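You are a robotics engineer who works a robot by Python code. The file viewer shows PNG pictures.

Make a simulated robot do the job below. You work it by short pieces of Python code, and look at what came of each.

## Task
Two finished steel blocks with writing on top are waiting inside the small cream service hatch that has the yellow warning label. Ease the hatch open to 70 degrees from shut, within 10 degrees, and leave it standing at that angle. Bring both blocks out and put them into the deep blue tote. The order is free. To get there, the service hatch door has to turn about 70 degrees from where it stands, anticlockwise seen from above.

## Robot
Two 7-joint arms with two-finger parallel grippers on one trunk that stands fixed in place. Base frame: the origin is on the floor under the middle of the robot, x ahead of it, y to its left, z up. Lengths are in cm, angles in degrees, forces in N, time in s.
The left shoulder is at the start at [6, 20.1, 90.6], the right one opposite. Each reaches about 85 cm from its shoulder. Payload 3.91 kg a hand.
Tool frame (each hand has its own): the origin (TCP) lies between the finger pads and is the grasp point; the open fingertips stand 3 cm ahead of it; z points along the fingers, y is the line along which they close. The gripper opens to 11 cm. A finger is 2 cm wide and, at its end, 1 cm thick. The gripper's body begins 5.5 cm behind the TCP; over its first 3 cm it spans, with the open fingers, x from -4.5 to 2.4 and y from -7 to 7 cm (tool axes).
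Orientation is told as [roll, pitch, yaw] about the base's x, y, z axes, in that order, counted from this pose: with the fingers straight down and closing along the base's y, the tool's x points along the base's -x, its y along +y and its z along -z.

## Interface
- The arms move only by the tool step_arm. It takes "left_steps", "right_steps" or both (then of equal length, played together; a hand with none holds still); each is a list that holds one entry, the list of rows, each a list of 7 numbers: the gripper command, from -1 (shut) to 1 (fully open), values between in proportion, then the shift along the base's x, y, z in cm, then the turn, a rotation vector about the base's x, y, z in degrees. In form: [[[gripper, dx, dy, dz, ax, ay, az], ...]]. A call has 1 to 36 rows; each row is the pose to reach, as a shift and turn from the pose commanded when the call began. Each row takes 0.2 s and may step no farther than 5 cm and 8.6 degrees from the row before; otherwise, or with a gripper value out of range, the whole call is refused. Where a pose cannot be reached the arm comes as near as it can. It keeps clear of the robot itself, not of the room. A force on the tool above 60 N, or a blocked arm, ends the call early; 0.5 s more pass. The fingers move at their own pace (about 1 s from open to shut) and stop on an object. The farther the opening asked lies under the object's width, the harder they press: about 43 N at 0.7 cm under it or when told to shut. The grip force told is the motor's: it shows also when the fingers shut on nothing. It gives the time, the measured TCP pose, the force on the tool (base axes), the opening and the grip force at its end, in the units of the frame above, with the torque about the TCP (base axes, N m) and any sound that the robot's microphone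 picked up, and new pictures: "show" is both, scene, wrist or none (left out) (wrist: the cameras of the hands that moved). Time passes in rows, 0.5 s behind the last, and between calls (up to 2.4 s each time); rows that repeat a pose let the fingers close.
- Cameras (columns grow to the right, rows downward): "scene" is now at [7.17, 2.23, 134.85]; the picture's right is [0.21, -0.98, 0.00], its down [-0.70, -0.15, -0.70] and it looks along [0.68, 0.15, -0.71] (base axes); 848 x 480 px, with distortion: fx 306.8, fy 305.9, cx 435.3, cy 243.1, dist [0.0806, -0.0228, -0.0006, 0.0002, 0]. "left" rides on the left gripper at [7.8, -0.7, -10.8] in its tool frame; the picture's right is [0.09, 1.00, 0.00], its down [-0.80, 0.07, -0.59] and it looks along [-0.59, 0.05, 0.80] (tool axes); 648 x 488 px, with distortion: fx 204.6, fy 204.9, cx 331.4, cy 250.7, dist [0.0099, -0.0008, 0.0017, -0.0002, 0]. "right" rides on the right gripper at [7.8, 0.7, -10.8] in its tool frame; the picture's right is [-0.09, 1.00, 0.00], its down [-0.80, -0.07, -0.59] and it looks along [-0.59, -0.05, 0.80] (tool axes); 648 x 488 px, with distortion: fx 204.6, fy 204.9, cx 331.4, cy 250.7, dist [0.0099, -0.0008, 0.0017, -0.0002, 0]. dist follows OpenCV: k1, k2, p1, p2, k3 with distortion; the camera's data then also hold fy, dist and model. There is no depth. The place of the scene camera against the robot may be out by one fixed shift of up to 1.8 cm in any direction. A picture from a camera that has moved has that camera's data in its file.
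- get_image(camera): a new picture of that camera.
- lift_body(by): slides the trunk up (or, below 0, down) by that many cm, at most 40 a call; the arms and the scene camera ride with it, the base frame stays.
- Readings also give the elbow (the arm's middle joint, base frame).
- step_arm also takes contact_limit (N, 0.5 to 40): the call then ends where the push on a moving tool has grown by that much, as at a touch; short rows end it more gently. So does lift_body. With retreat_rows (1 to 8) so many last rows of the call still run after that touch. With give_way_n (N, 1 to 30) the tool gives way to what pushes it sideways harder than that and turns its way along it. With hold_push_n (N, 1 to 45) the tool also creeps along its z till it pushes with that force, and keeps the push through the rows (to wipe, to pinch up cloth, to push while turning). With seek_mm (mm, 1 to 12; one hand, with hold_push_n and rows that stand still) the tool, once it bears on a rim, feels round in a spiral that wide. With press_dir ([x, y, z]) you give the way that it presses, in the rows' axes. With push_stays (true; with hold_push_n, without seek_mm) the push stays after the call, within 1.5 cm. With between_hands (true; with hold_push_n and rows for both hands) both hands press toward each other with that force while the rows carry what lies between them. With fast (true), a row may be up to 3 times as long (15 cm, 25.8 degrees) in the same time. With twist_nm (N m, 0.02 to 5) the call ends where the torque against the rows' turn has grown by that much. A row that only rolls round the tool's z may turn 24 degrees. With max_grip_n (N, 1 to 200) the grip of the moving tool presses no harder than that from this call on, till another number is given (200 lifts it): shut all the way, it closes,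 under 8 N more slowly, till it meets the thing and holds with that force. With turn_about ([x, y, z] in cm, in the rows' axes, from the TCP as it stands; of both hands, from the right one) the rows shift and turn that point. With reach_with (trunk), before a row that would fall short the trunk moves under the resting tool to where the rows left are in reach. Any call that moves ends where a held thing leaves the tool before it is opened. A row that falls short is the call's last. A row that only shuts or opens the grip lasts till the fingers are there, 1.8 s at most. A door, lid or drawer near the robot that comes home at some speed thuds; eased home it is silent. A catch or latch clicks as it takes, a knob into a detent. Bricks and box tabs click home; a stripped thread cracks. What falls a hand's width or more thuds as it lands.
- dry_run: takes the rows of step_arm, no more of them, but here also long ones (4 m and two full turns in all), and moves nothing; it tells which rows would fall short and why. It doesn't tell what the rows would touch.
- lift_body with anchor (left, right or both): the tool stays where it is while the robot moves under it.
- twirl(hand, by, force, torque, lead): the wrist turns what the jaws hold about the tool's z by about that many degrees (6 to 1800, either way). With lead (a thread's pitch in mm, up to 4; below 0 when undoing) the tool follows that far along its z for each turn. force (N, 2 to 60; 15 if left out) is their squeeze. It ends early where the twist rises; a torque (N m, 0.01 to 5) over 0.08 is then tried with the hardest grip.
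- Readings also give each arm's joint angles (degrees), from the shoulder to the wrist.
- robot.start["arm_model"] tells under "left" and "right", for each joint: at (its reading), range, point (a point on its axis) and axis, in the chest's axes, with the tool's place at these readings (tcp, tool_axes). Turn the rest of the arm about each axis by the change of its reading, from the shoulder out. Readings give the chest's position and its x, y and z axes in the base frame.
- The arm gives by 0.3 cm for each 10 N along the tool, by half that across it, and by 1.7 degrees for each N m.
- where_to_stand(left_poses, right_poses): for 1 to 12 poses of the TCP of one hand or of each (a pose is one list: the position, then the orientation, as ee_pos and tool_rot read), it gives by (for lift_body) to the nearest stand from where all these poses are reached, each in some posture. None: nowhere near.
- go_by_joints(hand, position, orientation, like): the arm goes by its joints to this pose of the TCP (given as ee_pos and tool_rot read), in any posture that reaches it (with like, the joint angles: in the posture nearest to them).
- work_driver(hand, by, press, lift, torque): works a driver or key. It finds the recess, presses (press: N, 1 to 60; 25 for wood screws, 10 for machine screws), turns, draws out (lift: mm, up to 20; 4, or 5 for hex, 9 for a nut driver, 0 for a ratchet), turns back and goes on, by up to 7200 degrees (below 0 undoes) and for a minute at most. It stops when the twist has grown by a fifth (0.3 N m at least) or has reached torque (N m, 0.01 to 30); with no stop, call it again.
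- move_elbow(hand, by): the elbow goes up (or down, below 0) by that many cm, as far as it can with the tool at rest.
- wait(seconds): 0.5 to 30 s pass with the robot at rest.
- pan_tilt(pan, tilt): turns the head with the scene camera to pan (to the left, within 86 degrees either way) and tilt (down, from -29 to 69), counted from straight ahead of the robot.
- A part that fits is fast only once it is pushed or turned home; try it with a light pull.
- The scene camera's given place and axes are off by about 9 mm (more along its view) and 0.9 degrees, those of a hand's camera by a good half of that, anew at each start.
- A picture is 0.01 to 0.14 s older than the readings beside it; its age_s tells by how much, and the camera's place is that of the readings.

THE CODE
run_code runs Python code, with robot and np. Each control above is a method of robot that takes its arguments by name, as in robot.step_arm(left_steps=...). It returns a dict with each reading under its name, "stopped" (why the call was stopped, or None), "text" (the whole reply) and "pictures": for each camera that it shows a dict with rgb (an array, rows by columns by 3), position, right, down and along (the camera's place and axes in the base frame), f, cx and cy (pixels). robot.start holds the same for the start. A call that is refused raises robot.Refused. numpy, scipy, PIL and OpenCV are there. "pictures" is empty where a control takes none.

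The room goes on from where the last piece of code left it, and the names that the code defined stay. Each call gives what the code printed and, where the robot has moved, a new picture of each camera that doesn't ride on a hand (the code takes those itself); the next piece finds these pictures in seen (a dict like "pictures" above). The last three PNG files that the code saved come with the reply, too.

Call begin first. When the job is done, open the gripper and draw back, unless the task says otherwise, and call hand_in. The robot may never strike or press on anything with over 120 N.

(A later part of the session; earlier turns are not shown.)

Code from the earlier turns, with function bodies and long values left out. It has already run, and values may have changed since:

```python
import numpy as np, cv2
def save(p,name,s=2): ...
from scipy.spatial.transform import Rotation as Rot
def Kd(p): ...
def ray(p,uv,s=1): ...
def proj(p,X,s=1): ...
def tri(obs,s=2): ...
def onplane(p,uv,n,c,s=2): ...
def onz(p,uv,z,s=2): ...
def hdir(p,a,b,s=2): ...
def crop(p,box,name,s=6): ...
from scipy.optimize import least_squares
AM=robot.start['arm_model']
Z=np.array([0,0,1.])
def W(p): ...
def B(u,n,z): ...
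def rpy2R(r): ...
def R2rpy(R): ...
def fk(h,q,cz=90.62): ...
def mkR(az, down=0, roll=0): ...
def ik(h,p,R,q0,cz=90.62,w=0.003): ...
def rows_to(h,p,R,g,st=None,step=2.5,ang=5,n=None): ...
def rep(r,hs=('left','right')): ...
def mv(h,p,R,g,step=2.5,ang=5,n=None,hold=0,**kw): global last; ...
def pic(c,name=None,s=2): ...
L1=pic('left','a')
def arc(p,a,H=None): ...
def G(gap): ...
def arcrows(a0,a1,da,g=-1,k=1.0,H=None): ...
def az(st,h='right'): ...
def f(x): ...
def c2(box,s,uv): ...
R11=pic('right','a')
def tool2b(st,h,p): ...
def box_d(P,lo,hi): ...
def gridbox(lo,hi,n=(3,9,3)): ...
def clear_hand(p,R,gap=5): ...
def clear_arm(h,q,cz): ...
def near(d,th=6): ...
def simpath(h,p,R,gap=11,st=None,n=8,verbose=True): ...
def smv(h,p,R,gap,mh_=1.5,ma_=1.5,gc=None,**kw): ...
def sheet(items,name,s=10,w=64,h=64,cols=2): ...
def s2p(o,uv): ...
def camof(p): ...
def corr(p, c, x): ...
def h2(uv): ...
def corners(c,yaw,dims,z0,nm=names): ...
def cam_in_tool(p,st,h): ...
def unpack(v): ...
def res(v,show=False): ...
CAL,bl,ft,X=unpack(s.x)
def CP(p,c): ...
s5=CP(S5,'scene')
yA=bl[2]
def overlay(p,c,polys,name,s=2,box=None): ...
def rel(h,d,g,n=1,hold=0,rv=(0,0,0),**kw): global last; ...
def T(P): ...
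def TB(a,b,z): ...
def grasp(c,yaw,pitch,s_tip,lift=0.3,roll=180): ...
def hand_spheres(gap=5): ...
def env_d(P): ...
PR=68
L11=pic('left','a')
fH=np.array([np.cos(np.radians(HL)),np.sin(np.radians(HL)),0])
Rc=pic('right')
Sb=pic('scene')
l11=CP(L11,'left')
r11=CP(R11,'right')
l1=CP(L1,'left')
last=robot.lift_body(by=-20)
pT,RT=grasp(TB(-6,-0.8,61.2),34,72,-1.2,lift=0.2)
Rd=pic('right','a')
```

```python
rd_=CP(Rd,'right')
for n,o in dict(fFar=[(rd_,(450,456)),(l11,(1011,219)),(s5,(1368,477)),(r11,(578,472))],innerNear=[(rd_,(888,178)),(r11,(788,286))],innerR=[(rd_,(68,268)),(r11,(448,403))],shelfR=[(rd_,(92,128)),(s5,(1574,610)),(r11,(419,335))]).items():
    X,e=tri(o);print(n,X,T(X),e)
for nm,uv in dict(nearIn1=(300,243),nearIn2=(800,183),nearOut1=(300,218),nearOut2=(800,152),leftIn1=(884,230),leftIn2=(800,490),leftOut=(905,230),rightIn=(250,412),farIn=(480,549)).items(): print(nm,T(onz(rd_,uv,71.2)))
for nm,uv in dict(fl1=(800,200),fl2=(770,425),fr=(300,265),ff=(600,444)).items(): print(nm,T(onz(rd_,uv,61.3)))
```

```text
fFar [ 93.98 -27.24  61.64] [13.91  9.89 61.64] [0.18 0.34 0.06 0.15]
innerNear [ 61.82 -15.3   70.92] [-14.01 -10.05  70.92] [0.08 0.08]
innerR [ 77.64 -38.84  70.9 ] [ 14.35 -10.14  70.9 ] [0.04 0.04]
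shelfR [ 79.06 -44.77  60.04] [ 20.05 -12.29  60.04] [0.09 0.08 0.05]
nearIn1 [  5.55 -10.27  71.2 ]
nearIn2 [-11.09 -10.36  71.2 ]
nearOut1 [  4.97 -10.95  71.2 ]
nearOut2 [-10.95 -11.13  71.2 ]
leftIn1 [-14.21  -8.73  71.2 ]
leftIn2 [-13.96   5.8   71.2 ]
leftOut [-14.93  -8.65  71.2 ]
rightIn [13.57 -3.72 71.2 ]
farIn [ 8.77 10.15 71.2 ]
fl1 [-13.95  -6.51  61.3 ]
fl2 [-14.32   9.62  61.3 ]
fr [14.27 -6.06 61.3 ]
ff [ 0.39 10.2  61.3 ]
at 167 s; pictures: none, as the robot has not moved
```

```python
pT,RT=grasp(TB(-6.6,0.0,61.4),34,71,-1.2,lift=0.2)
print(pT,np.linalg.norm((pT-20.5*RT[:,2])[:2]-[6,-20.1]),near(clear_hand(pT,RT,4.2)))
r=smv('right',pT+Z*9,RT,3,gc=-1,step=0.6,ang=2.5,contact_limit=5)
if r and not r['stopped']: r=smv('right',pT+Z*1.8,RT,3,gc=-1,mh_=1,step=0.5,contact_limit=4)
Re=pic('right','a'); Se=pic('scene'); crop(Se,(420,130,620,290),'b.png',6)
```

```text
[ 72.51 -17.01  64.64] 60.98492674797257 {'shelf': 1.8, 'chute': 3.2, 'tote': 0.8}
sim hand {'chute': 3.1, 'tote': 4.7} arm {} q [ -1.  63.   9.  33. -19.  69. -28.] e 0.0
t 170.2 stopped None chestz 80.57
right p [72.51, -17.07, 73.62] W [-62.86  39.97  73.62] z [ 0.27  0.19 -0.95] x [-0.79 -0.53 -0.33] F [1.1, 0.5, 0.9] M [-0.04, 0.05, 0.0] gap 2.97 43.0 
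   q [-0.9, 62.7, 8.7, 34.2, -18.7, 68.9, -28.1] elbowW [-42.93   8.4   95.6 ]
  >> right joints allow a turn about the tool's z of: [210.0, -150.0]
   actual arm clearance {}
sim hand {'shelf': 3.6, 'chute': 3.1, 'tote': 1.6} arm {} q [  1.  67.   8.  39. -19.  60. -28.] e 0.0
t 174.2 stopped None chestz 80.57
right p [72.53, -17.08, 66.54] W [-62.88  39.98  66.54] z [ 0.27  0.17 -0.95] x [-0.78 -0.53 -0.33] F [-0.5, 0.1, -0.1] M [-0.01, 0.06, 0.01] gap 2.97 43.1 
   q [1.3, 65.9, 7.8, 40.3, -19.3, 59.1, -28.0] elbowW [-44.03   8.42  93.36]
  >> right joints allow a turn about the tool's z of: [220.0, -150.0]
   actual arm clearance {}
at 174 s; pictures: scene, a.png, b.png
```

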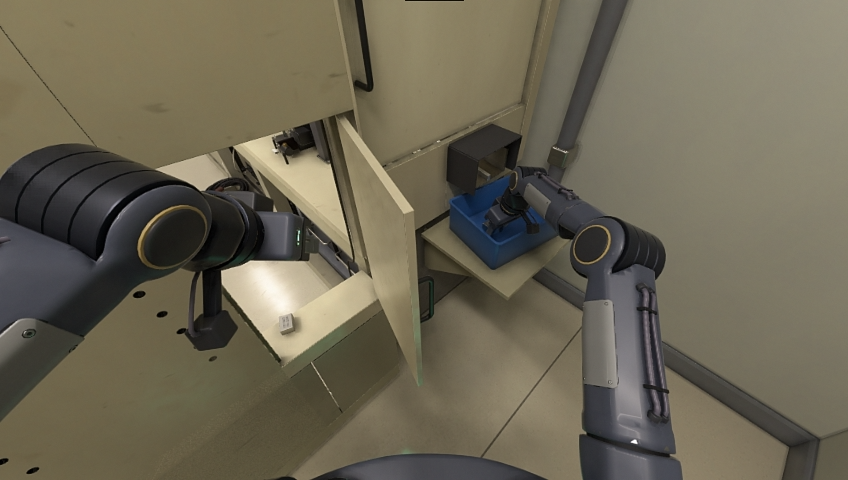

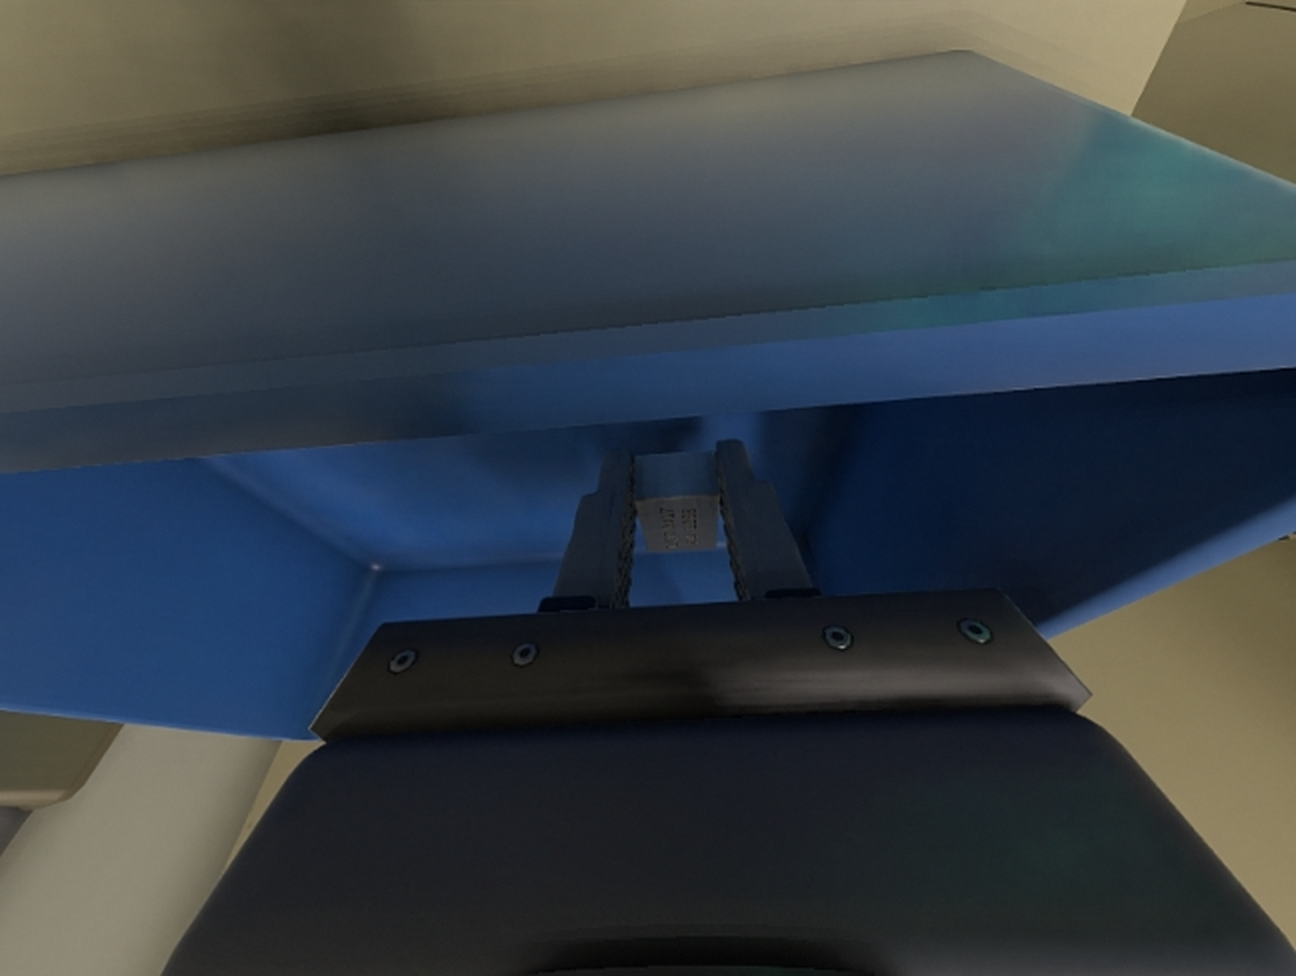

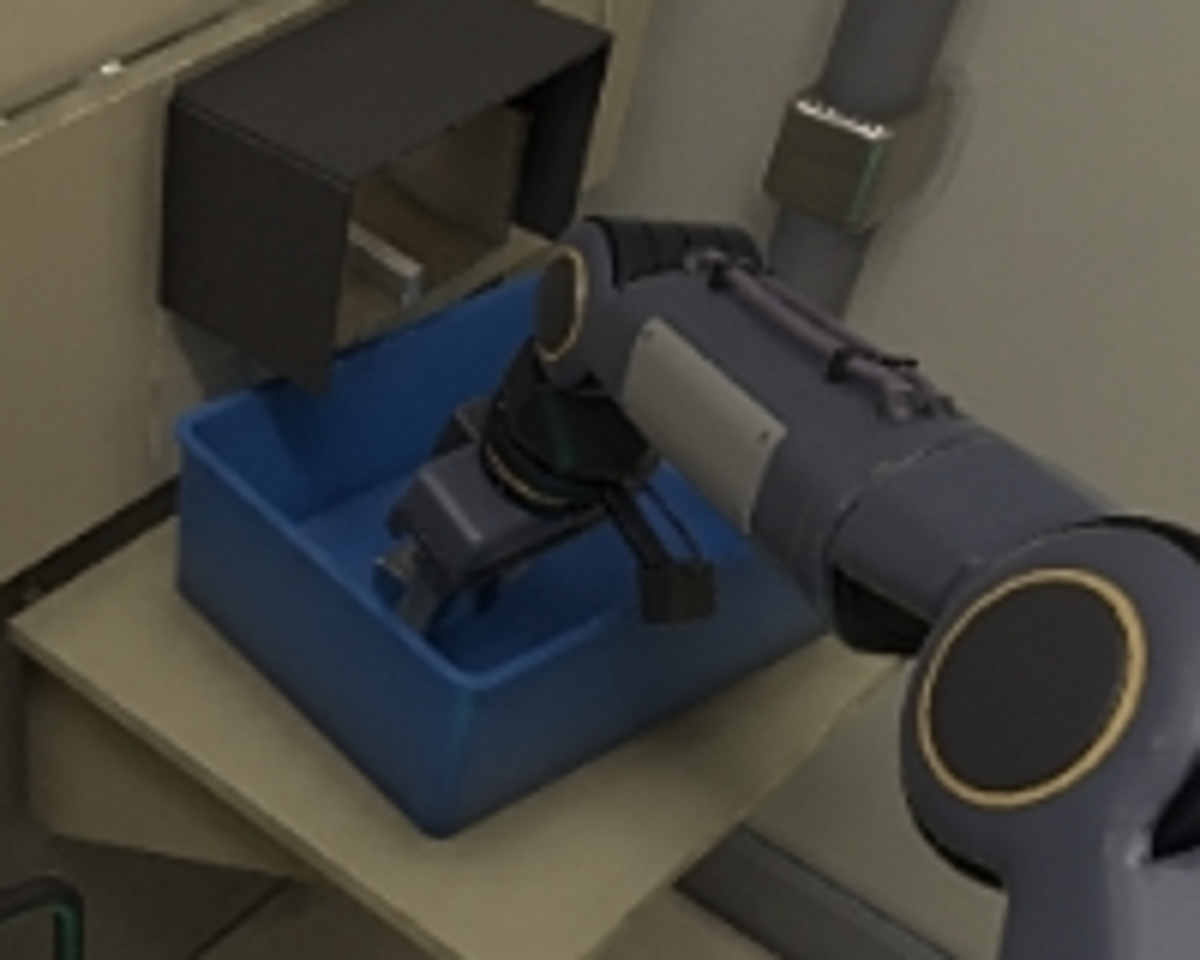

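```python
rel('right',[0,0,-3.0],-1,n=20,contact_limit=3.5)
Re=pic('right','a')
```

```text
t 178.4 stopped None chestz 80.58
right p [72.55, -17.0, 63.76] W [-62.84  40.05  63.76] z [ 0.27  0.18 -0.95] x [-0.78 -0.53 -0.33] F [-0.7, 0.7, 2.7] M [0.02, 0.08, 0.05] gap 2.97 43.4 
   q [2.2, 67.9, 7.5, 41.2, -19.4, 55.9, -28.3] elbowW [-44.45   8.92  92.07]
  >> right joints allow a turn about the tool's z of: [220.0, -150.0]
at 178 s; pictures: scene, a.png
```

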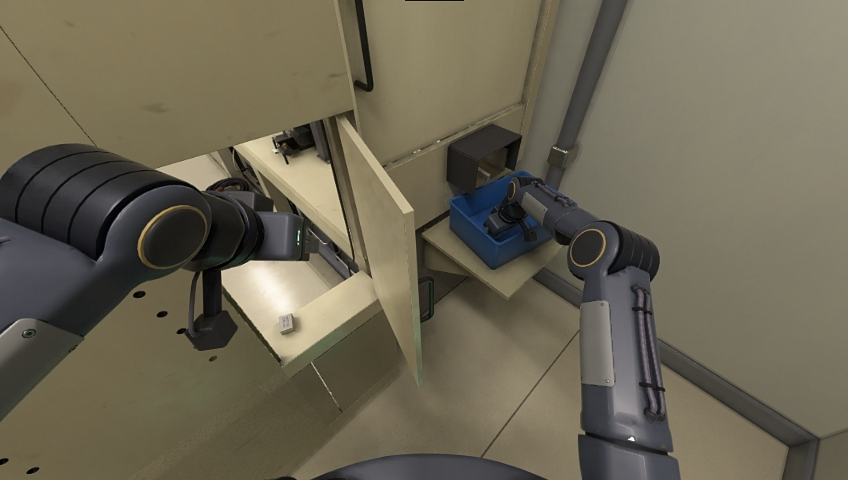

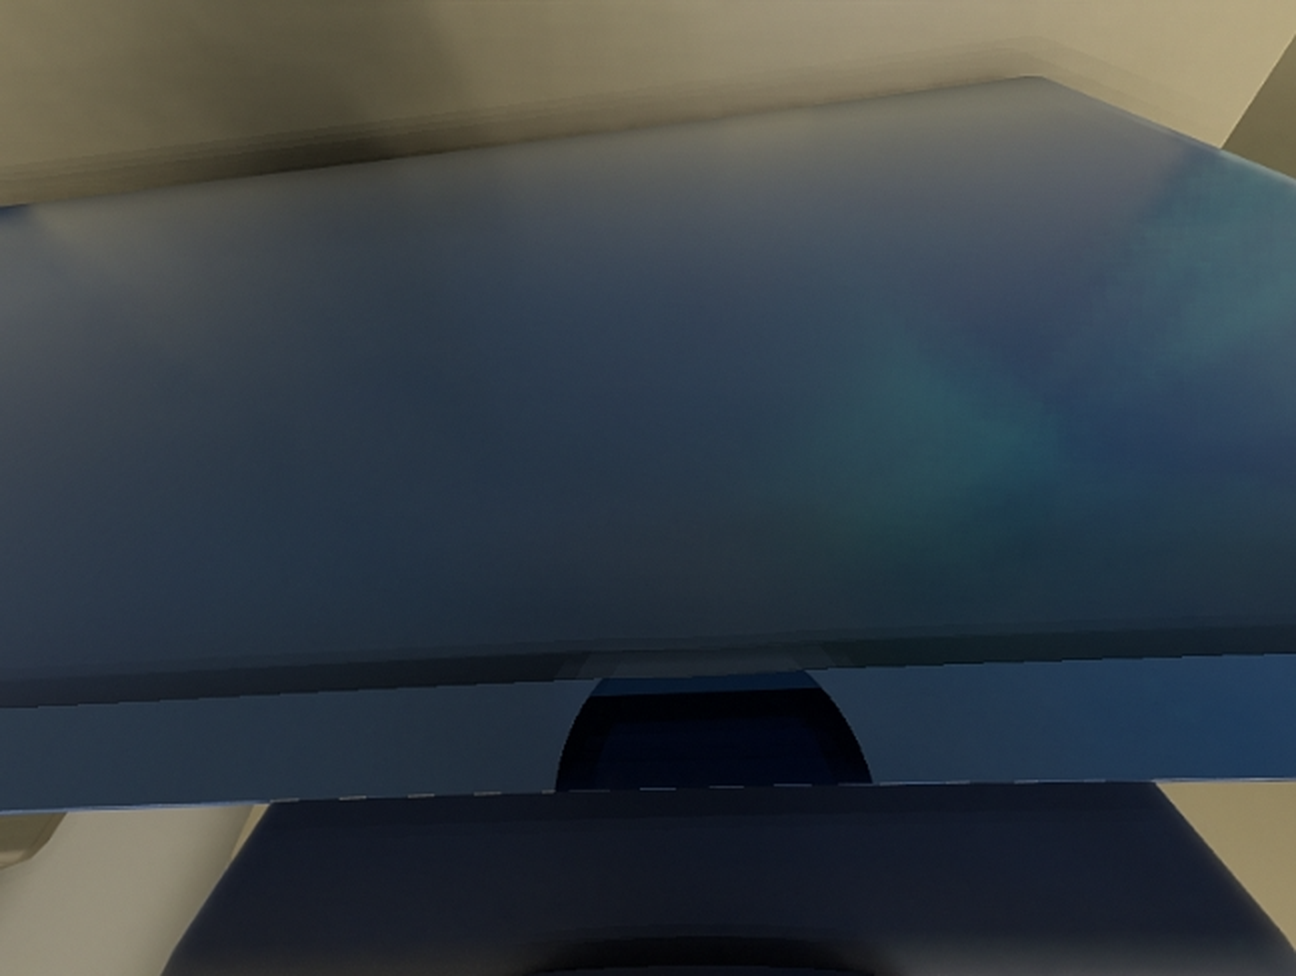

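```python
last=robot.wait(seconds=1.5); rep(last,('right',))
```

```text
t 179.9 stopped None chestz 80.57
right p [72.55, -17.01, 63.76] W [-62.84  40.04  63.76] z [ 0.28  0.18 -0.94] x [-0.78 -0.53 -0.33] F [-0.5, -0.2, 1.9] M [0.04, 0.1, 0.06] gap 2.97 43.0 
   q [2.2, 67.9, 7.6, 41.2, -19.3, 56.0, -28.3] elbowW [-44.2    8.71  92.01]
at 180 s; pictures: scene
```

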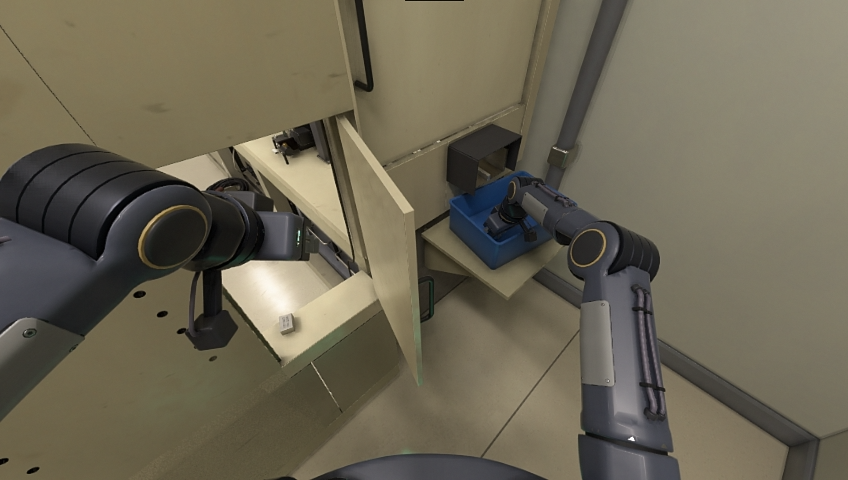

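```python
rel('right',[0,0,0.1],G(4.2),n=1,hold=4)
r=rel('right',[0,0,9],G(4.2),n=18,contact_limit=5)
smv('right',pT+Z*15+np.array([-1.5,-0.5,0]),RT,4.2,step=0.8)
Rf=pic('right','a')
```

```text
t 181.0 stopped None chestz 80.57
right p [72.63, -17.07, 63.78] W [-62.94  40.06  63.78] z [ 0.28  0.18 -0.94] x [-0.78 -0.53 -0.33] F [0.6, -0.1, 2.5] M [0.0, 0.0, 0.0] gap 4.24 0.1 
   q [2.2, 68.1, 7.6, 40.9, -19.3, 56.1, -28.4] elbowW [-44.2    8.71  92.01]
  >> right joints allow a turn about the tool's z of: [220.0, -150.0]
t 185.0 stopped None chestz 80.57
right p [72.64, -17.0, 72.64] W [-62.9   40.11  72.64] z [ 0.27  0.18 -0.94] x [-0.78 -0.53 -0.33] F [-0.8, -0.1, 0.3] M [0.0, -0.02, -0.01] gap 4.23 0.1 
   q [-0.9, 62.9, 7.9, 35.5, -18.5, 67.0, -28.1] elbowW [-43.18   8.24  95.22]
  >> right joints allow a turn about the tool's z of: [210.0, -150.0]
sim hand {'chute': 3.2, 'tote': 4.1} arm {} q [ -3.  58.   8.  33. -18.  75. -28.] e 0.0
t 187.8 stopped None chestz 80.57
right p [71.05, -17.43, 79.51] W [-62.1   38.68  79.51] z [ 0.27  0.18 -0.94] x [-0.78 -0.53 -0.33] F [0.1, -0.2, 0.5] M [0.0, 0.02, 0.0] gap 4.23 0.0 
   q [-2.8, 56.7, 7.9, 35.2, -18.1, 73.7, -27.6] elbowW [-41.79   6.7   98.77]
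  >> right joints allow a turn about the tool's z of: [210.0, -150.0]
   actual arm clearance {}
at 188 s; pictures: scene, a.png
```

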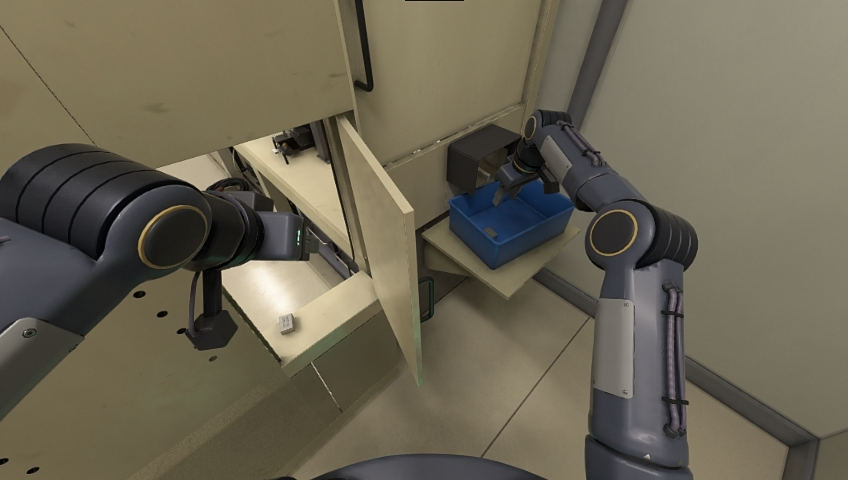

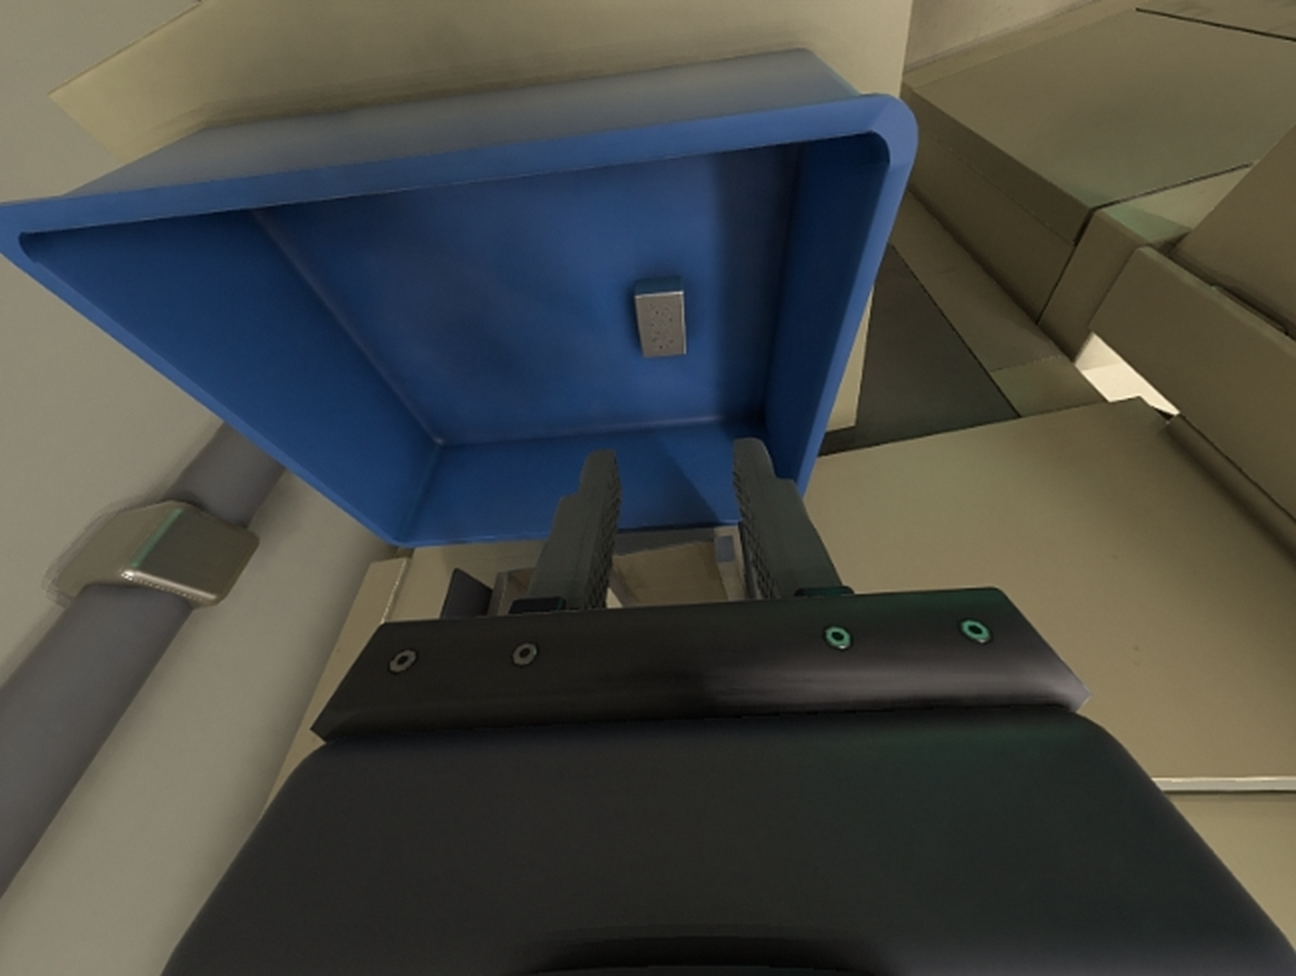

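```python
smv('right',[46,-30,99],mkR(45,PR,180),4.2,step=1.2,ang=3)
for c in (75,70,65,60):
    for h in ('left','right'):
        p,R,_=fk(h,last[h+'_joint angles'],c); print(c,h,near(clear_arm(h,last[h+'_joint angles'],c),8),near(clear_hand(p,R,4.5),8))
last=robot.lift_body(by=-20); rep(last)
last=robot.pan_tilt(pan=25,tilt=40)
cA=np.r_[bl[:2],55.55]
def fake(st,h,p,R,q): 
    s=dict(st); s[h+'_ee_pos']=p; s[h+'_tool_rot']=R2rpy(R); s[h+'_joint angles']=q; return s
for pit in (48,52,58):
    pgA,RgA=grasp(cA,yA+90,pit,0.5)
    st=last
    for p,R in [(B(-13,50,69),mkR(50,70,180)),(B(-11,55,65),mkR(90,62,180)),(pgA-2*RgA[:,2]+2.5*Z,RgA),(pgA,RgA)]:
        _,_,q=simpath('left',p,R,6.5,st=st); st=fake(st,'left',p,R,q)
    print()
```

```text
sim hand {} arm {} q [ 12.   7.  11.  70.  -5.  87. -49.] e 0.0
t 194.0 stopped None chestz 80.55
right p [45.82, -30.11, 98.99] W [-53.55  11.76  98.99] z [ 0.26  0.26 -0.93] x [-0.66 -0.66 -0.37] F [-0.3, -0.4, -0.2] M [-0.01, -0.01, 0.03] gap 4.23 0.0 
   q [14.6, 7.2, 14.2, 70.0, -5.8, 87.8, -48.7] elbowW [-30.08 -15.76 111.67]
  >> right joints allow a turn about the tool's z of: [220.0, -120.0]
   actual arm clearance {}
75 left {} {}
75 right {} {}
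70 left {} {}
70 right {} {}
65 left {} {}
65 right {} {}
60 left {} {}
60 right {} {}
t 197.0 stopped None chestz 60.64
left p [33.35, 20.06, 78.08] W [-8.94 37.88 78.08] z [ 0.64  0.01 -0.77] x [-0.77  0.   -0.64] F [0.0, 0.0, -0.5] M [0.03, -0.02, 0.02] gap 4.52 0.1 
   q [3.9, -26.8, 25.9, 112.8, -21.5, 60.7, 21.0] elbowW [27.55 14.17 89.68]
right p [45.95, -30.13, 79.06] W [-53.66  11.84  79.06] z [ 0.26  0.26 -0.93] x [-0.66 -0.66 -0.37] F [-0.3, 0.2, 0.0] M [0.03, 0.01, 0.01] gap 4.23 0.0 
   q [14.6, 7.1, 14.2, 70.3, -5.8, 87.6, -48.7] elbowW [-30.05 -15.58  91.86]
sim hand {'door': 3.9} arm {'door': 4.0} q [ 15.  11.  35.  95. -45.  79.  77.] e 0.0
sim hand {'jambR': 5.3, 'door': 1.5} arm {'wallL': 3.3, 'jambR': 5.3, 'door': 1.5} q [ 10.  23.  26.  88. -55.  90. 115.] e 0.0
sim hand {'wallL': 4.1, 'jambR': 2.5, 'sill': 4.0, 'door': 0.5} arm {'wallL': 1.2, 'jambR': 2.5, 'door': 0.5} q [  7.  33.  17.  80. -61. 103. 133.] e 0.0
sim hand {'wallL': 3.3, 'jambR': 2.7, 'sill': 0.0, 'door': 0.7} arm {'wallL': 0.3, 'jambR': 2.7, 'door': 0.7} q [ 10.  34.  16.  84. -62.  97. 136.] e 0.0

sim hand {'door': 3.9} arm {'door': 4.0} q [ 15.  11.  35.  95. -45.  79.  77.] e 0.0
sim hand {'jambR': 5.3, 'door': 1.5} arm {'wallL': 3.3, 'jambR': 5.3, 'door': 1.5} q [ 10.  23.  26.  88. -55.  90. 115.] e 0.0
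sim hand {'wallL': 4.0, 'jambR': 3.8, 'sill': 4.1, 'door': 1.4} arm {'wallL': 0.6, 'jambR': 3.8, 'door': 1.4} q [  9.  31.  18.  80. -59. 101. 132.] e 0.0
sim hand {'wallL': 3.3, 'jambR': 3.9, 'sill': 0.0, 'door': 2.0} arm {'wallL': -0.2, 'jambR': 3.9, 'door': 2.0} q [ 12.  32.  17.  85. -60.  95. 135.] e 0.0

sim hand {'door': 3.9} arm {'door': 4.0} q [ 15.  11.  35.  95. -45.  79.  77.] e 0.0
sim hand {'jambR': 5.3, 'door': 1.5} arm {'wallL': 3.3, 'jambR': 5.3, 'door': 1.5} q [ 10.  23.  26.  88. -55.  90. 115.] e 0.0
sim hand {'wallL': 3.9, 'jambR': 5.2, 'sill': 4.2, 'door': 1.7} arm {'wallL': -0.2, 'jambR': 5.2, 'door': 1.7} q [ 12.  28.  20.  80. -55.  97. 129.] e 0.0
sim hand {'wallL': 3.3, 'jambR': 5.9, 'sill': 0.0, 'door': 4.2} arm {'wallL': -1.1, 'jambR': 5.9, 'door': 4.2} q [ 14.  30.  19.  85. -56.  91. 132.] e 0.0
at 198 s; pictures: scene
```

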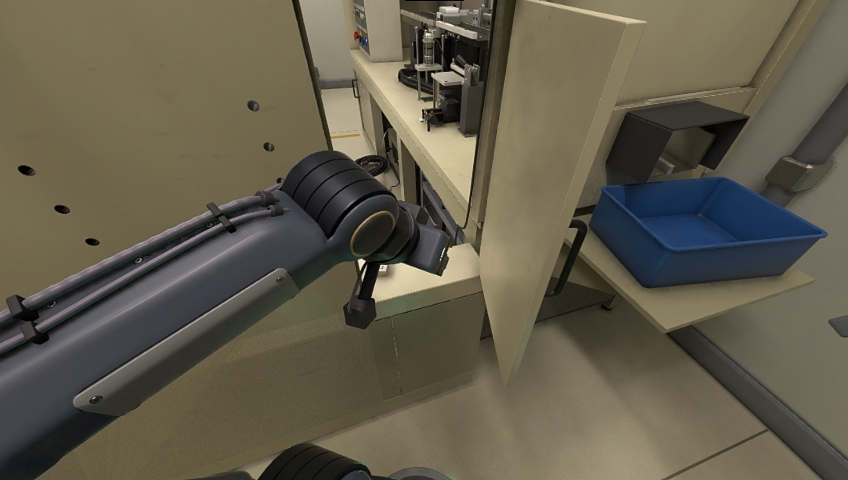

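```python
def ik3(h,p,R,q0,cz,q3):
    rg=np.array(AM[h]['range']); q0=np.clip(q0,rg[:,0]+1.1,rg[:,1]-1.1)
    def f(q):
        a,b,_=fk(h,q,cz); return np.r_[a-p,30*Rot.from_matrix(b@R.T).as_rotvec(),q[2]-q3]
    s=least_squares(f,q0,bounds=(rg[:,0]+1,rg[:,1]-1)); return s.x,np.linalg.norm(s.fun[:6])
for c in (60.6,68):
  for pit in (52,58,64):
    pgA,RgA=grasp(cA,yA+90,pit,0.5); q=np.array([12,32,17,85,-60,95,135.])
    for q3 in (10,0,-10,-20,-30,-45):
        q,e=ik3('left',pgA,RgA,q,c,q3); pts=fk('left',q,c)[2]
        print(c,pit,q.round(0),round(e,1),'el',W(pts[3]).round(0),pts[3].round(0),near(clear_arm('left',q,c)))
```

```text
60.6 52 [  7.  32.  10.  85. -57.  92. 133.] 0.0 el [ 6. 39. 87.] [24. 32. 87.] {'wallL': 0.6, 'jambR': 4.9, 'door': 3.1}
60.6 52 [ -0.  31.  -0.  85. -53.  89. 131.] 0.0 el [ 5. 38. 88.] [24. 30. 88.] {'wallL': 1.8, 'jambR': 4.9, 'door': 3.1}
60.6 52 [ -7.  32. -10.  85. -49.  86. 128.] 0.0 el [ 3. 36. 88.] [24. 28. 88.] {'wallL': 3.0, 'jambR': 4.9, 'door': 3.1}
60.6 52 [-14.  33. -20.  85. -45.  83. 126.] 0.0 el [ 2. 35. 89.] [24. 26. 89.] {'wallL': 4.3, 'jambR': 4.9, 'door': 3.1}
60.6 52 [-20.  34. -30.  85. -40.  80. 122.] 0.0 el [ 0. 33. 89.] [24. 23. 89.] {'wallL': 5.5, 'jambR': 4.9, 'door': 3.1}
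60.6 52 [-29.  38. -45.  85. -31.  76. 116.] 0.0 el [-3. 31. 89.] [24. 20. 89.] {'jambR': 4.9, 'door': 3.1}
60.6 58 [  8.  29.  10.  85. -53.  88. 130.] 0.0 el [ 8. 39. 88.] [22. 32. 88.] {'wallL': -0.2, 'door': 5.1}
60.6 58 [  1.  29.  -0.  85. -49.  86. 128.] 0.0 el [ 6. 37. 88.] [22. 31. 88.] {'wallL': 0.8, 'door': 5.1}
60.6 58 [ -5.  29. -10.  85. -45.  83. 125.] 0.0 el [ 5. 36. 89.] [22. 29. 89.] {'wallL': 1.8, 'door': 5.1}
60.6 58 [-12.  30. -20.  85. -41.  80. 123.] 0.0 el [ 3. 35. 89.] [22. 27. 89.] {'wallL': 2.9, 'door': 5.1}
60.6 58 [-19.  32. -30.  85. -36.  78. 119.] 0.0 el [ 2. 33. 90.] [23. 25. 90.] {'wallL': 4.1, 'door': 5.1}
60.6 58 [-28.  35. -45.  85. -28.  74. 113.] 0.0 el [-1. 31. 90.] [23. 21. 90.] {'wallL': 5.9, 'door': 5.1}
60.6 64 [ 10.  27.  10.  85. -48.  85. 127.] 0.0 el [ 9. 38. 88.] [21. 33. 88.] {'wallL': -1.1}
60.6 64 [  3.  26.  -0.  85. -44.  82. 125.] 0.0 el [ 8. 37. 89.] [21. 31. 89.] {'wallL': -0.2}
60.6 64 [ -4.  27. -10.  85. -41.  80. 122.] 0.0 el [ 6. 36. 89.] [21. 30. 89.] {'wallL': 0.7}
60.6 64 [-11.  28. -20.  85. -36.  78. 119.] 0.0 el [ 5. 35. 90.] [21. 28. 90.] {'wallL': 1.5}
60.6 64 [-17.  29. -30.  85. -32.  76. 116.] 0.0 el [ 3. 33. 90.] [22. 26. 90.] {'wallL': 2.5}
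60.6 64 [-27.  33. -45.  85. -24.  73. 110.] 0.0 el [ 0. 31. 90.] [22. 22. 90.] {'wallL': 4.1}
68 52 [ 10.  38.  10.  89. -60.  85. 140.] 0.0 el [ 5. 42. 92.] [26. 33. 92.] {'wallL': -0.2, 'jambR': 4.9, 'door': 3.1}
68 52 [  3.  38.  -0.  89. -55.  81. 138.] 0.0 el [ 3. 40. 93.] [27. 30. 93.] {'wallL': 1.3, 'jambR': 4.9, 'door': 3.1}
68 52 [ -4.  38. -10.  89. -50.  77. 135.] 0.0 el [ 1. 39. 93.] [27. 28. 93.] {'wallL': 2.8, 'jambR': 4.9, 'door': 3.1}
68 52 [-11.  39. -20.  89. -45.  74. 132.] 0.0 el [-1. 37. 94.] [27. 25. 94.] {'wallL': 4.4, 'jambR': 4.9, 'door': 3.1}
68 52 [-17.  41. -30.  89. -39.  70. 128.] 0.0 el [-3. 35. 94.] [27. 23. 94.] {'jambR': 4.9, 'door': 3.1}
68 52 [-26.  46. -45.  89. -29.  66. 120.] 0.0 el [-6. 33. 94.] [28. 18. 94.] {'jambR': 4.9, 'door': 3.1}
68 58 [ 12.  35.  10.  90. -56.  80. 137.] 0.0 el [ 6. 41. 93.] [25. 33. 93.] {'wallL': -1.0, 'door': 5.1}
68 58 [  5.  35.  -0.  90. -51.  77. 134.] 0.0 el [ 5. 40. 94.] [25. 31. 94.] {'wallL': 0.3, 'door': 5.1}
68 58 [ -2.  35. -10.  90. -47.  73. 131.] 0.0 el [ 3. 38. 94.] [25. 29. 94.] {'wallL': 1.7, 'door': 5.1}
68 58 [ -9.  36. -20.  90. -41.  70. 128.] 0.0 el [ 1. 37. 95.] [26. 26. 95.] {'wallL': 3.1, 'door': 5.1}
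68 58 [-16.  38. -30.  90. -36.  67. 124.] 0.0 el [-1. 35. 95.] [26. 24. 95.] {'wallL': 4.6, 'door': 5.1}
68 58 [-25.  43. -45.  90. -25.  63. 116.] 0.0 el [-5. 33. 95.] [27. 20. 95.] {'door': 5.1}
68 64 [ 14.  33.  10.  91. -52.  76. 133.] 0.0 el [ 8. 41. 93.] [24. 34. 93.] {'wallL': -1.9}
68 64 [  7.  32.  -0.  91. -47.  73. 131.] 0.0 el [ 6. 39. 94.] [24. 32. 94.] {'wallL': -0.8}
68 64 [ -0.  33. -10.  91. -43.  70. 127.] 0.0 el [ 4. 38. 95.] [24. 30. 95.] {'wallL': 0.4}
68 64 [ -7.  34. -20.  91. -37.  67. 124.] 0.0 el [ 3. 37. 95.] [24. 27. 95.] {'wallL': 1.6}
68 64 [-14.  35. -30.  91. -32.  64. 120.] 0.0 el [ 1. 35. 96.] [25. 25. 96.] {'wallL': 2.9}
68 64 [-23.  40. -45.  91. -21.  61. 112.] 0.0 el [-3. 33. 95.] [26. 21. 95.] {'wallL': 5.0}
at 198 s; pictures: none, as the robot has not moved
```

```python
cz=last['chest position'][2]
pgA,RgA=grasp(cA,yA+90,57,0.45)
p0=B(-7,39,75);R0_=mkR(35,72,180)
q0=np.array(last['left_joint angles'])
for q3 in (-25,-40):
    qs,e=ik3('left',p0,R0_,np.array([-20,0,-20,110,0,70,40.]),cz,q3); print(qs,e,fk('left',qs,cz)[2][[3,5]])
    for t in np.linspace(0,1,5):
        q=q0+(qs-q0)*t;p,R,pts=fk('left',q,cz); print('  ',W(p),pts[3],min(clear_hand(p,R,4.5).values()),min(clear_arm('left',q,cz).values()))
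    st=fake(last,'left',p0,R0_,qs)
    WP=[(B(-12,50,69),mkR(55,72,180)),(B(-9,56.5,66),mkR(92,68,180)),(pgA+4*Z,RgA),(pgA,RgA)]
    for p,R in WP:
        _,_,q=simpath('left',p,R,6.5,st=st); st=fake(st,'left',p,R,q)
```

```text
[-61.45 -11.3  -25.   103.71 -37.85  92.61  69.73] 1.8854604770119928e-10 [[ 2.79 36.91 89.8 ]
 [27.62 18.6  94.5 ]]
   [-8.89 37.73 78.06] [-9.24 29.45 89.36] 8.6 13.0
   [-7.75 38.19 77.27] [-6.89 33.42 88.93] 9.0 13.6
   [-7.22 38.64 76.14] [-3.71 36.02 88.85] 8.5 11.8
   [-7.05 38.94 75.23] [-0.28 37.15 89.16] 8.6 11.2
   [-7. 39. 75.] [ 2.79 36.91 89.8 ] 8.3 8.3
sim hand {'wallL': 5.8, 'door': 4.7} arm {'door': 4.7} q [-47.  11. -39.  94. -30.  74.  70.] e 0.0
sim hand {'wallL': 4.9, 'door': 4.6} arm {'wallL': 5.4, 'door': 4.7} q [-38.  24. -47.  85. -25.  76.  92.] e 0.0
sim hand {'wallL': 3.3, 'sill': 4.0, 'door': 4.7} arm {'wallL': 5.5, 'door': 4.7} q [-34.  36. -52.  81. -25.  79. 108.] e 0.0
sim hand {'wallL': 3.3, 'sill': 0.0, 'door': 4.7} arm {'door': 4.7} q [-32.  38. -51.  85. -24.  73. 111.] e 0.0
[-81.45 -14.13 -40.   103.7  -41.5   96.21  74.07] 1.8080590599376917e-13 [[ 4.73 38.98 88.65]
 [27.62 18.6  94.5 ]]
   [-8.89 37.73 78.06] [-9.24 29.45 89.36] 8.6 13.0
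   [-7.33 38.11 77.51] [-6.96 34.51 88.36] 8.9 13.5
   [-6.74 38.63 76.29] [-3.25 37.89 87.87] 8.3 11.4
   [-6.76 38.97 75.21] [ 0.95 39.33 87.99] 8.5 10.7
   [-7. 39. 75.] [ 4.73 38.98 88.65] 8.3 8.3
sim hand {'wallL': 5.8, 'door': 4.7} arm {'door': 4.7} q [-61.  14. -57.  94. -25.  72.  65.] e 0.0
sim hand {'wallL': 4.9, 'door': 4.6} arm {'door': 4.7} q [-47.  30. -63.  85. -16.  73.  85.] e 0.0
sim hand {'wallL': 3.3, 'sill': 4.0, 'door': 4.7} arm {'door': 4.7} q [-40.  42. -67.  81. -14.  76. 100.] e 0.0
sim hand {'wallL': 3.3, 'sill': 0.0, 'door': 4.7} arm {'door': 4.7} q [-38.  45. -65.  85. -13.  70. 102.] e 0.0
at 198 s; pictures: none, as the robot has not moved
```

```python
qs,e=ik3('left',p0,R0_,np.array([-50,-10,-20,104,-35,90,70.]),cz,-20); print(qs)
last=robot.go_by_joints(hand='left',position=list(p0),orientation=list(R2rpy(R0_)),like=list(qs)); rep(last,('left',))
r=smv('left',*WP[0],6.5,step=0.7,ang=2,contact_limit=6,mh_=2.5,ma_=2.5)
La=pic('left','a')
```

```text
[-55.2  -10.8  -20.   103.71 -36.91  91.76  68.61]
t 201.2 stopped None chestz 60.52
left p [32.82, 22.21, 74.93] W [-7.03 39.   74.93] z [ 0.25  0.18 -0.95] x [-0.78 -0.54 -0.31] F [-1.3, 0.6, -0.9] M [-0.01, 0.01, 0.01] gap 4.52 0.0 
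   q [-51.7, -10.8, -16.7, 103.8, -36.5, 91.6, 68.2] elbowW [24.47 26.76 90.05]
sim hand {'wallL': 5.8, 'door': 4.7} arm {'door': 4.7} q [-39.  10. -29.  94. -32.  75.  71.] e 0.0
t 207.0 stopped None chestz 60.47
left p [44.13, 26.29, 69.08] W [-12.01  49.94  69.08] z [ 0.17  0.25 -0.95] x [-0.55 -0.78 -0.3 ] F [-0.2, 0.1, -0.5] M [0.02, -0.01, -0.01] gap 6.55 0.0 
   q [-42.0, 9.9, -32.4, 93.7, -31.4, 75.4, 70.9] elbowW [12.83 26.9  93.34]
  >> left joints allow a turn about the tool's z of: [240.0, -100.0]
   actual arm clearance {'door': 4.8}
at 207 s; pictures: scene, a.png
```

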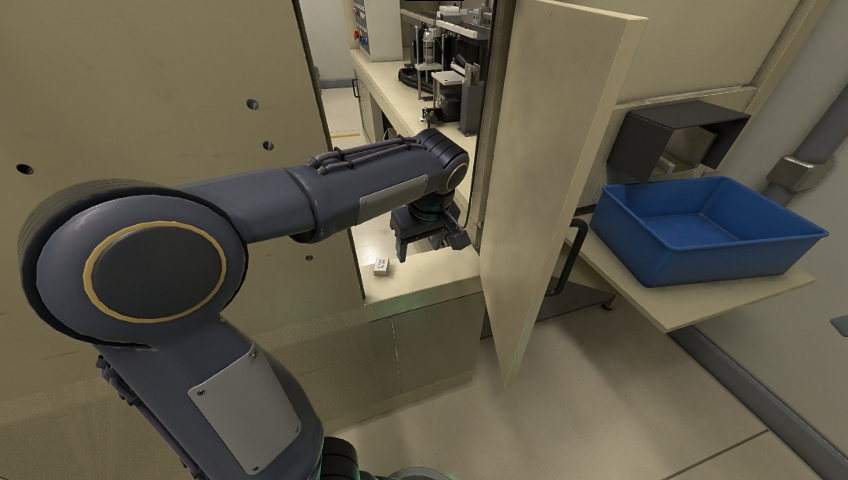

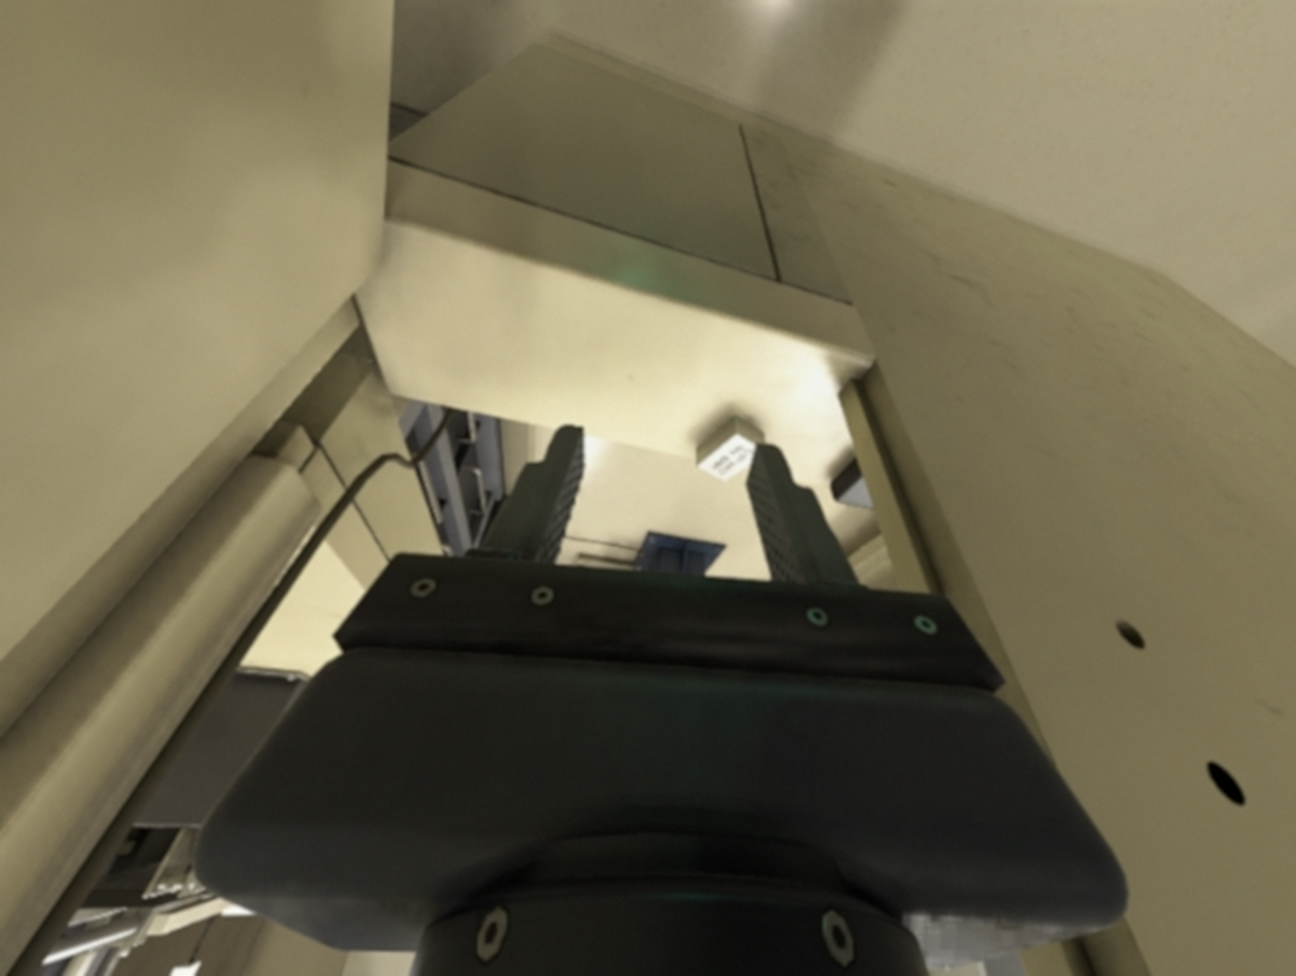

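```python
r=smv('left',*WP[1],6.5,step=0.6,ang=2,contact_limit=6,mh_=2.5,ma_=2.5)
if r and not r['stopped']: r=smv('left',*WP[2],6.5,step=0.5,ang=1.5,contact_limit=6,mh_=2.5,ma_=2.5)
La=pic('left')
dims=np.array([4.3,2.95,1.9])
overlay(La,'left',[corners(cA[:2],yA,dims,55.55,'nrt nlt flt frt nrb nlb frb flb'.split())],'a',s=6,box=(240,130,440,290)); save(La,'b.png')
```

```text
sim hand {'wallL': 4.9, 'door': 4.6} arm {'wallL': 4.9, 'door': 4.7} q [-34.  23. -41.  85. -28.  77.  94.] e 0.0
t 211.2 stopped None chestz 60.47
left p [46.66, 33.11, 66.02] W [-8.89 56.52 66.02] z [-0.01  0.38 -0.92] x [ 0.03 -0.92 -0.38] F [1.2, -0.4, 0.1] M [-0.04, 0.0, 0.02] gap 6.55 0.0 
   q [-34.4, 22.3, -40.4, 85.2, -29.1, 77.0, 95.2] elbowW [ 5.82 28.7  92.38]
  >> left joints allow a turn about the tool's z of: [280.0, -140.0]
   actual arm clearance {'wallL': 5.0, 'door': 5.4}
sim hand {'wallL': 3.3, 'sill': 4.0, 'door': 4.7} arm {'wallL': 5.0, 'door': 4.7} q [-30.  33. -46.  81. -29.  81. 111.] e 0.0
t 215.0 stopped None chestz 60.48
left p [46.5, 36.7, 62.66] W [-6.21 58.91 62.66] z [-0.22  0.5  -0.84] x [ 0.34 -0.77 -0.55] F [0.8, 0.4, -0.6] M [-0.05, -0.01, -0.02] gap 6.55 0.1 
   q [-30.4, 33.3, -46.1, 81.2, -28.7, 80.7, 111.1] elbowW [-0.35 30.6  90.01]
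  >> left joints allow a turn about the tool's z of: [300.0, -120.0]
   actual arm clearance {'wallL': 5.9, 'door': 4.7}
at 215 s; pictures: scene, a.png, b.png
```

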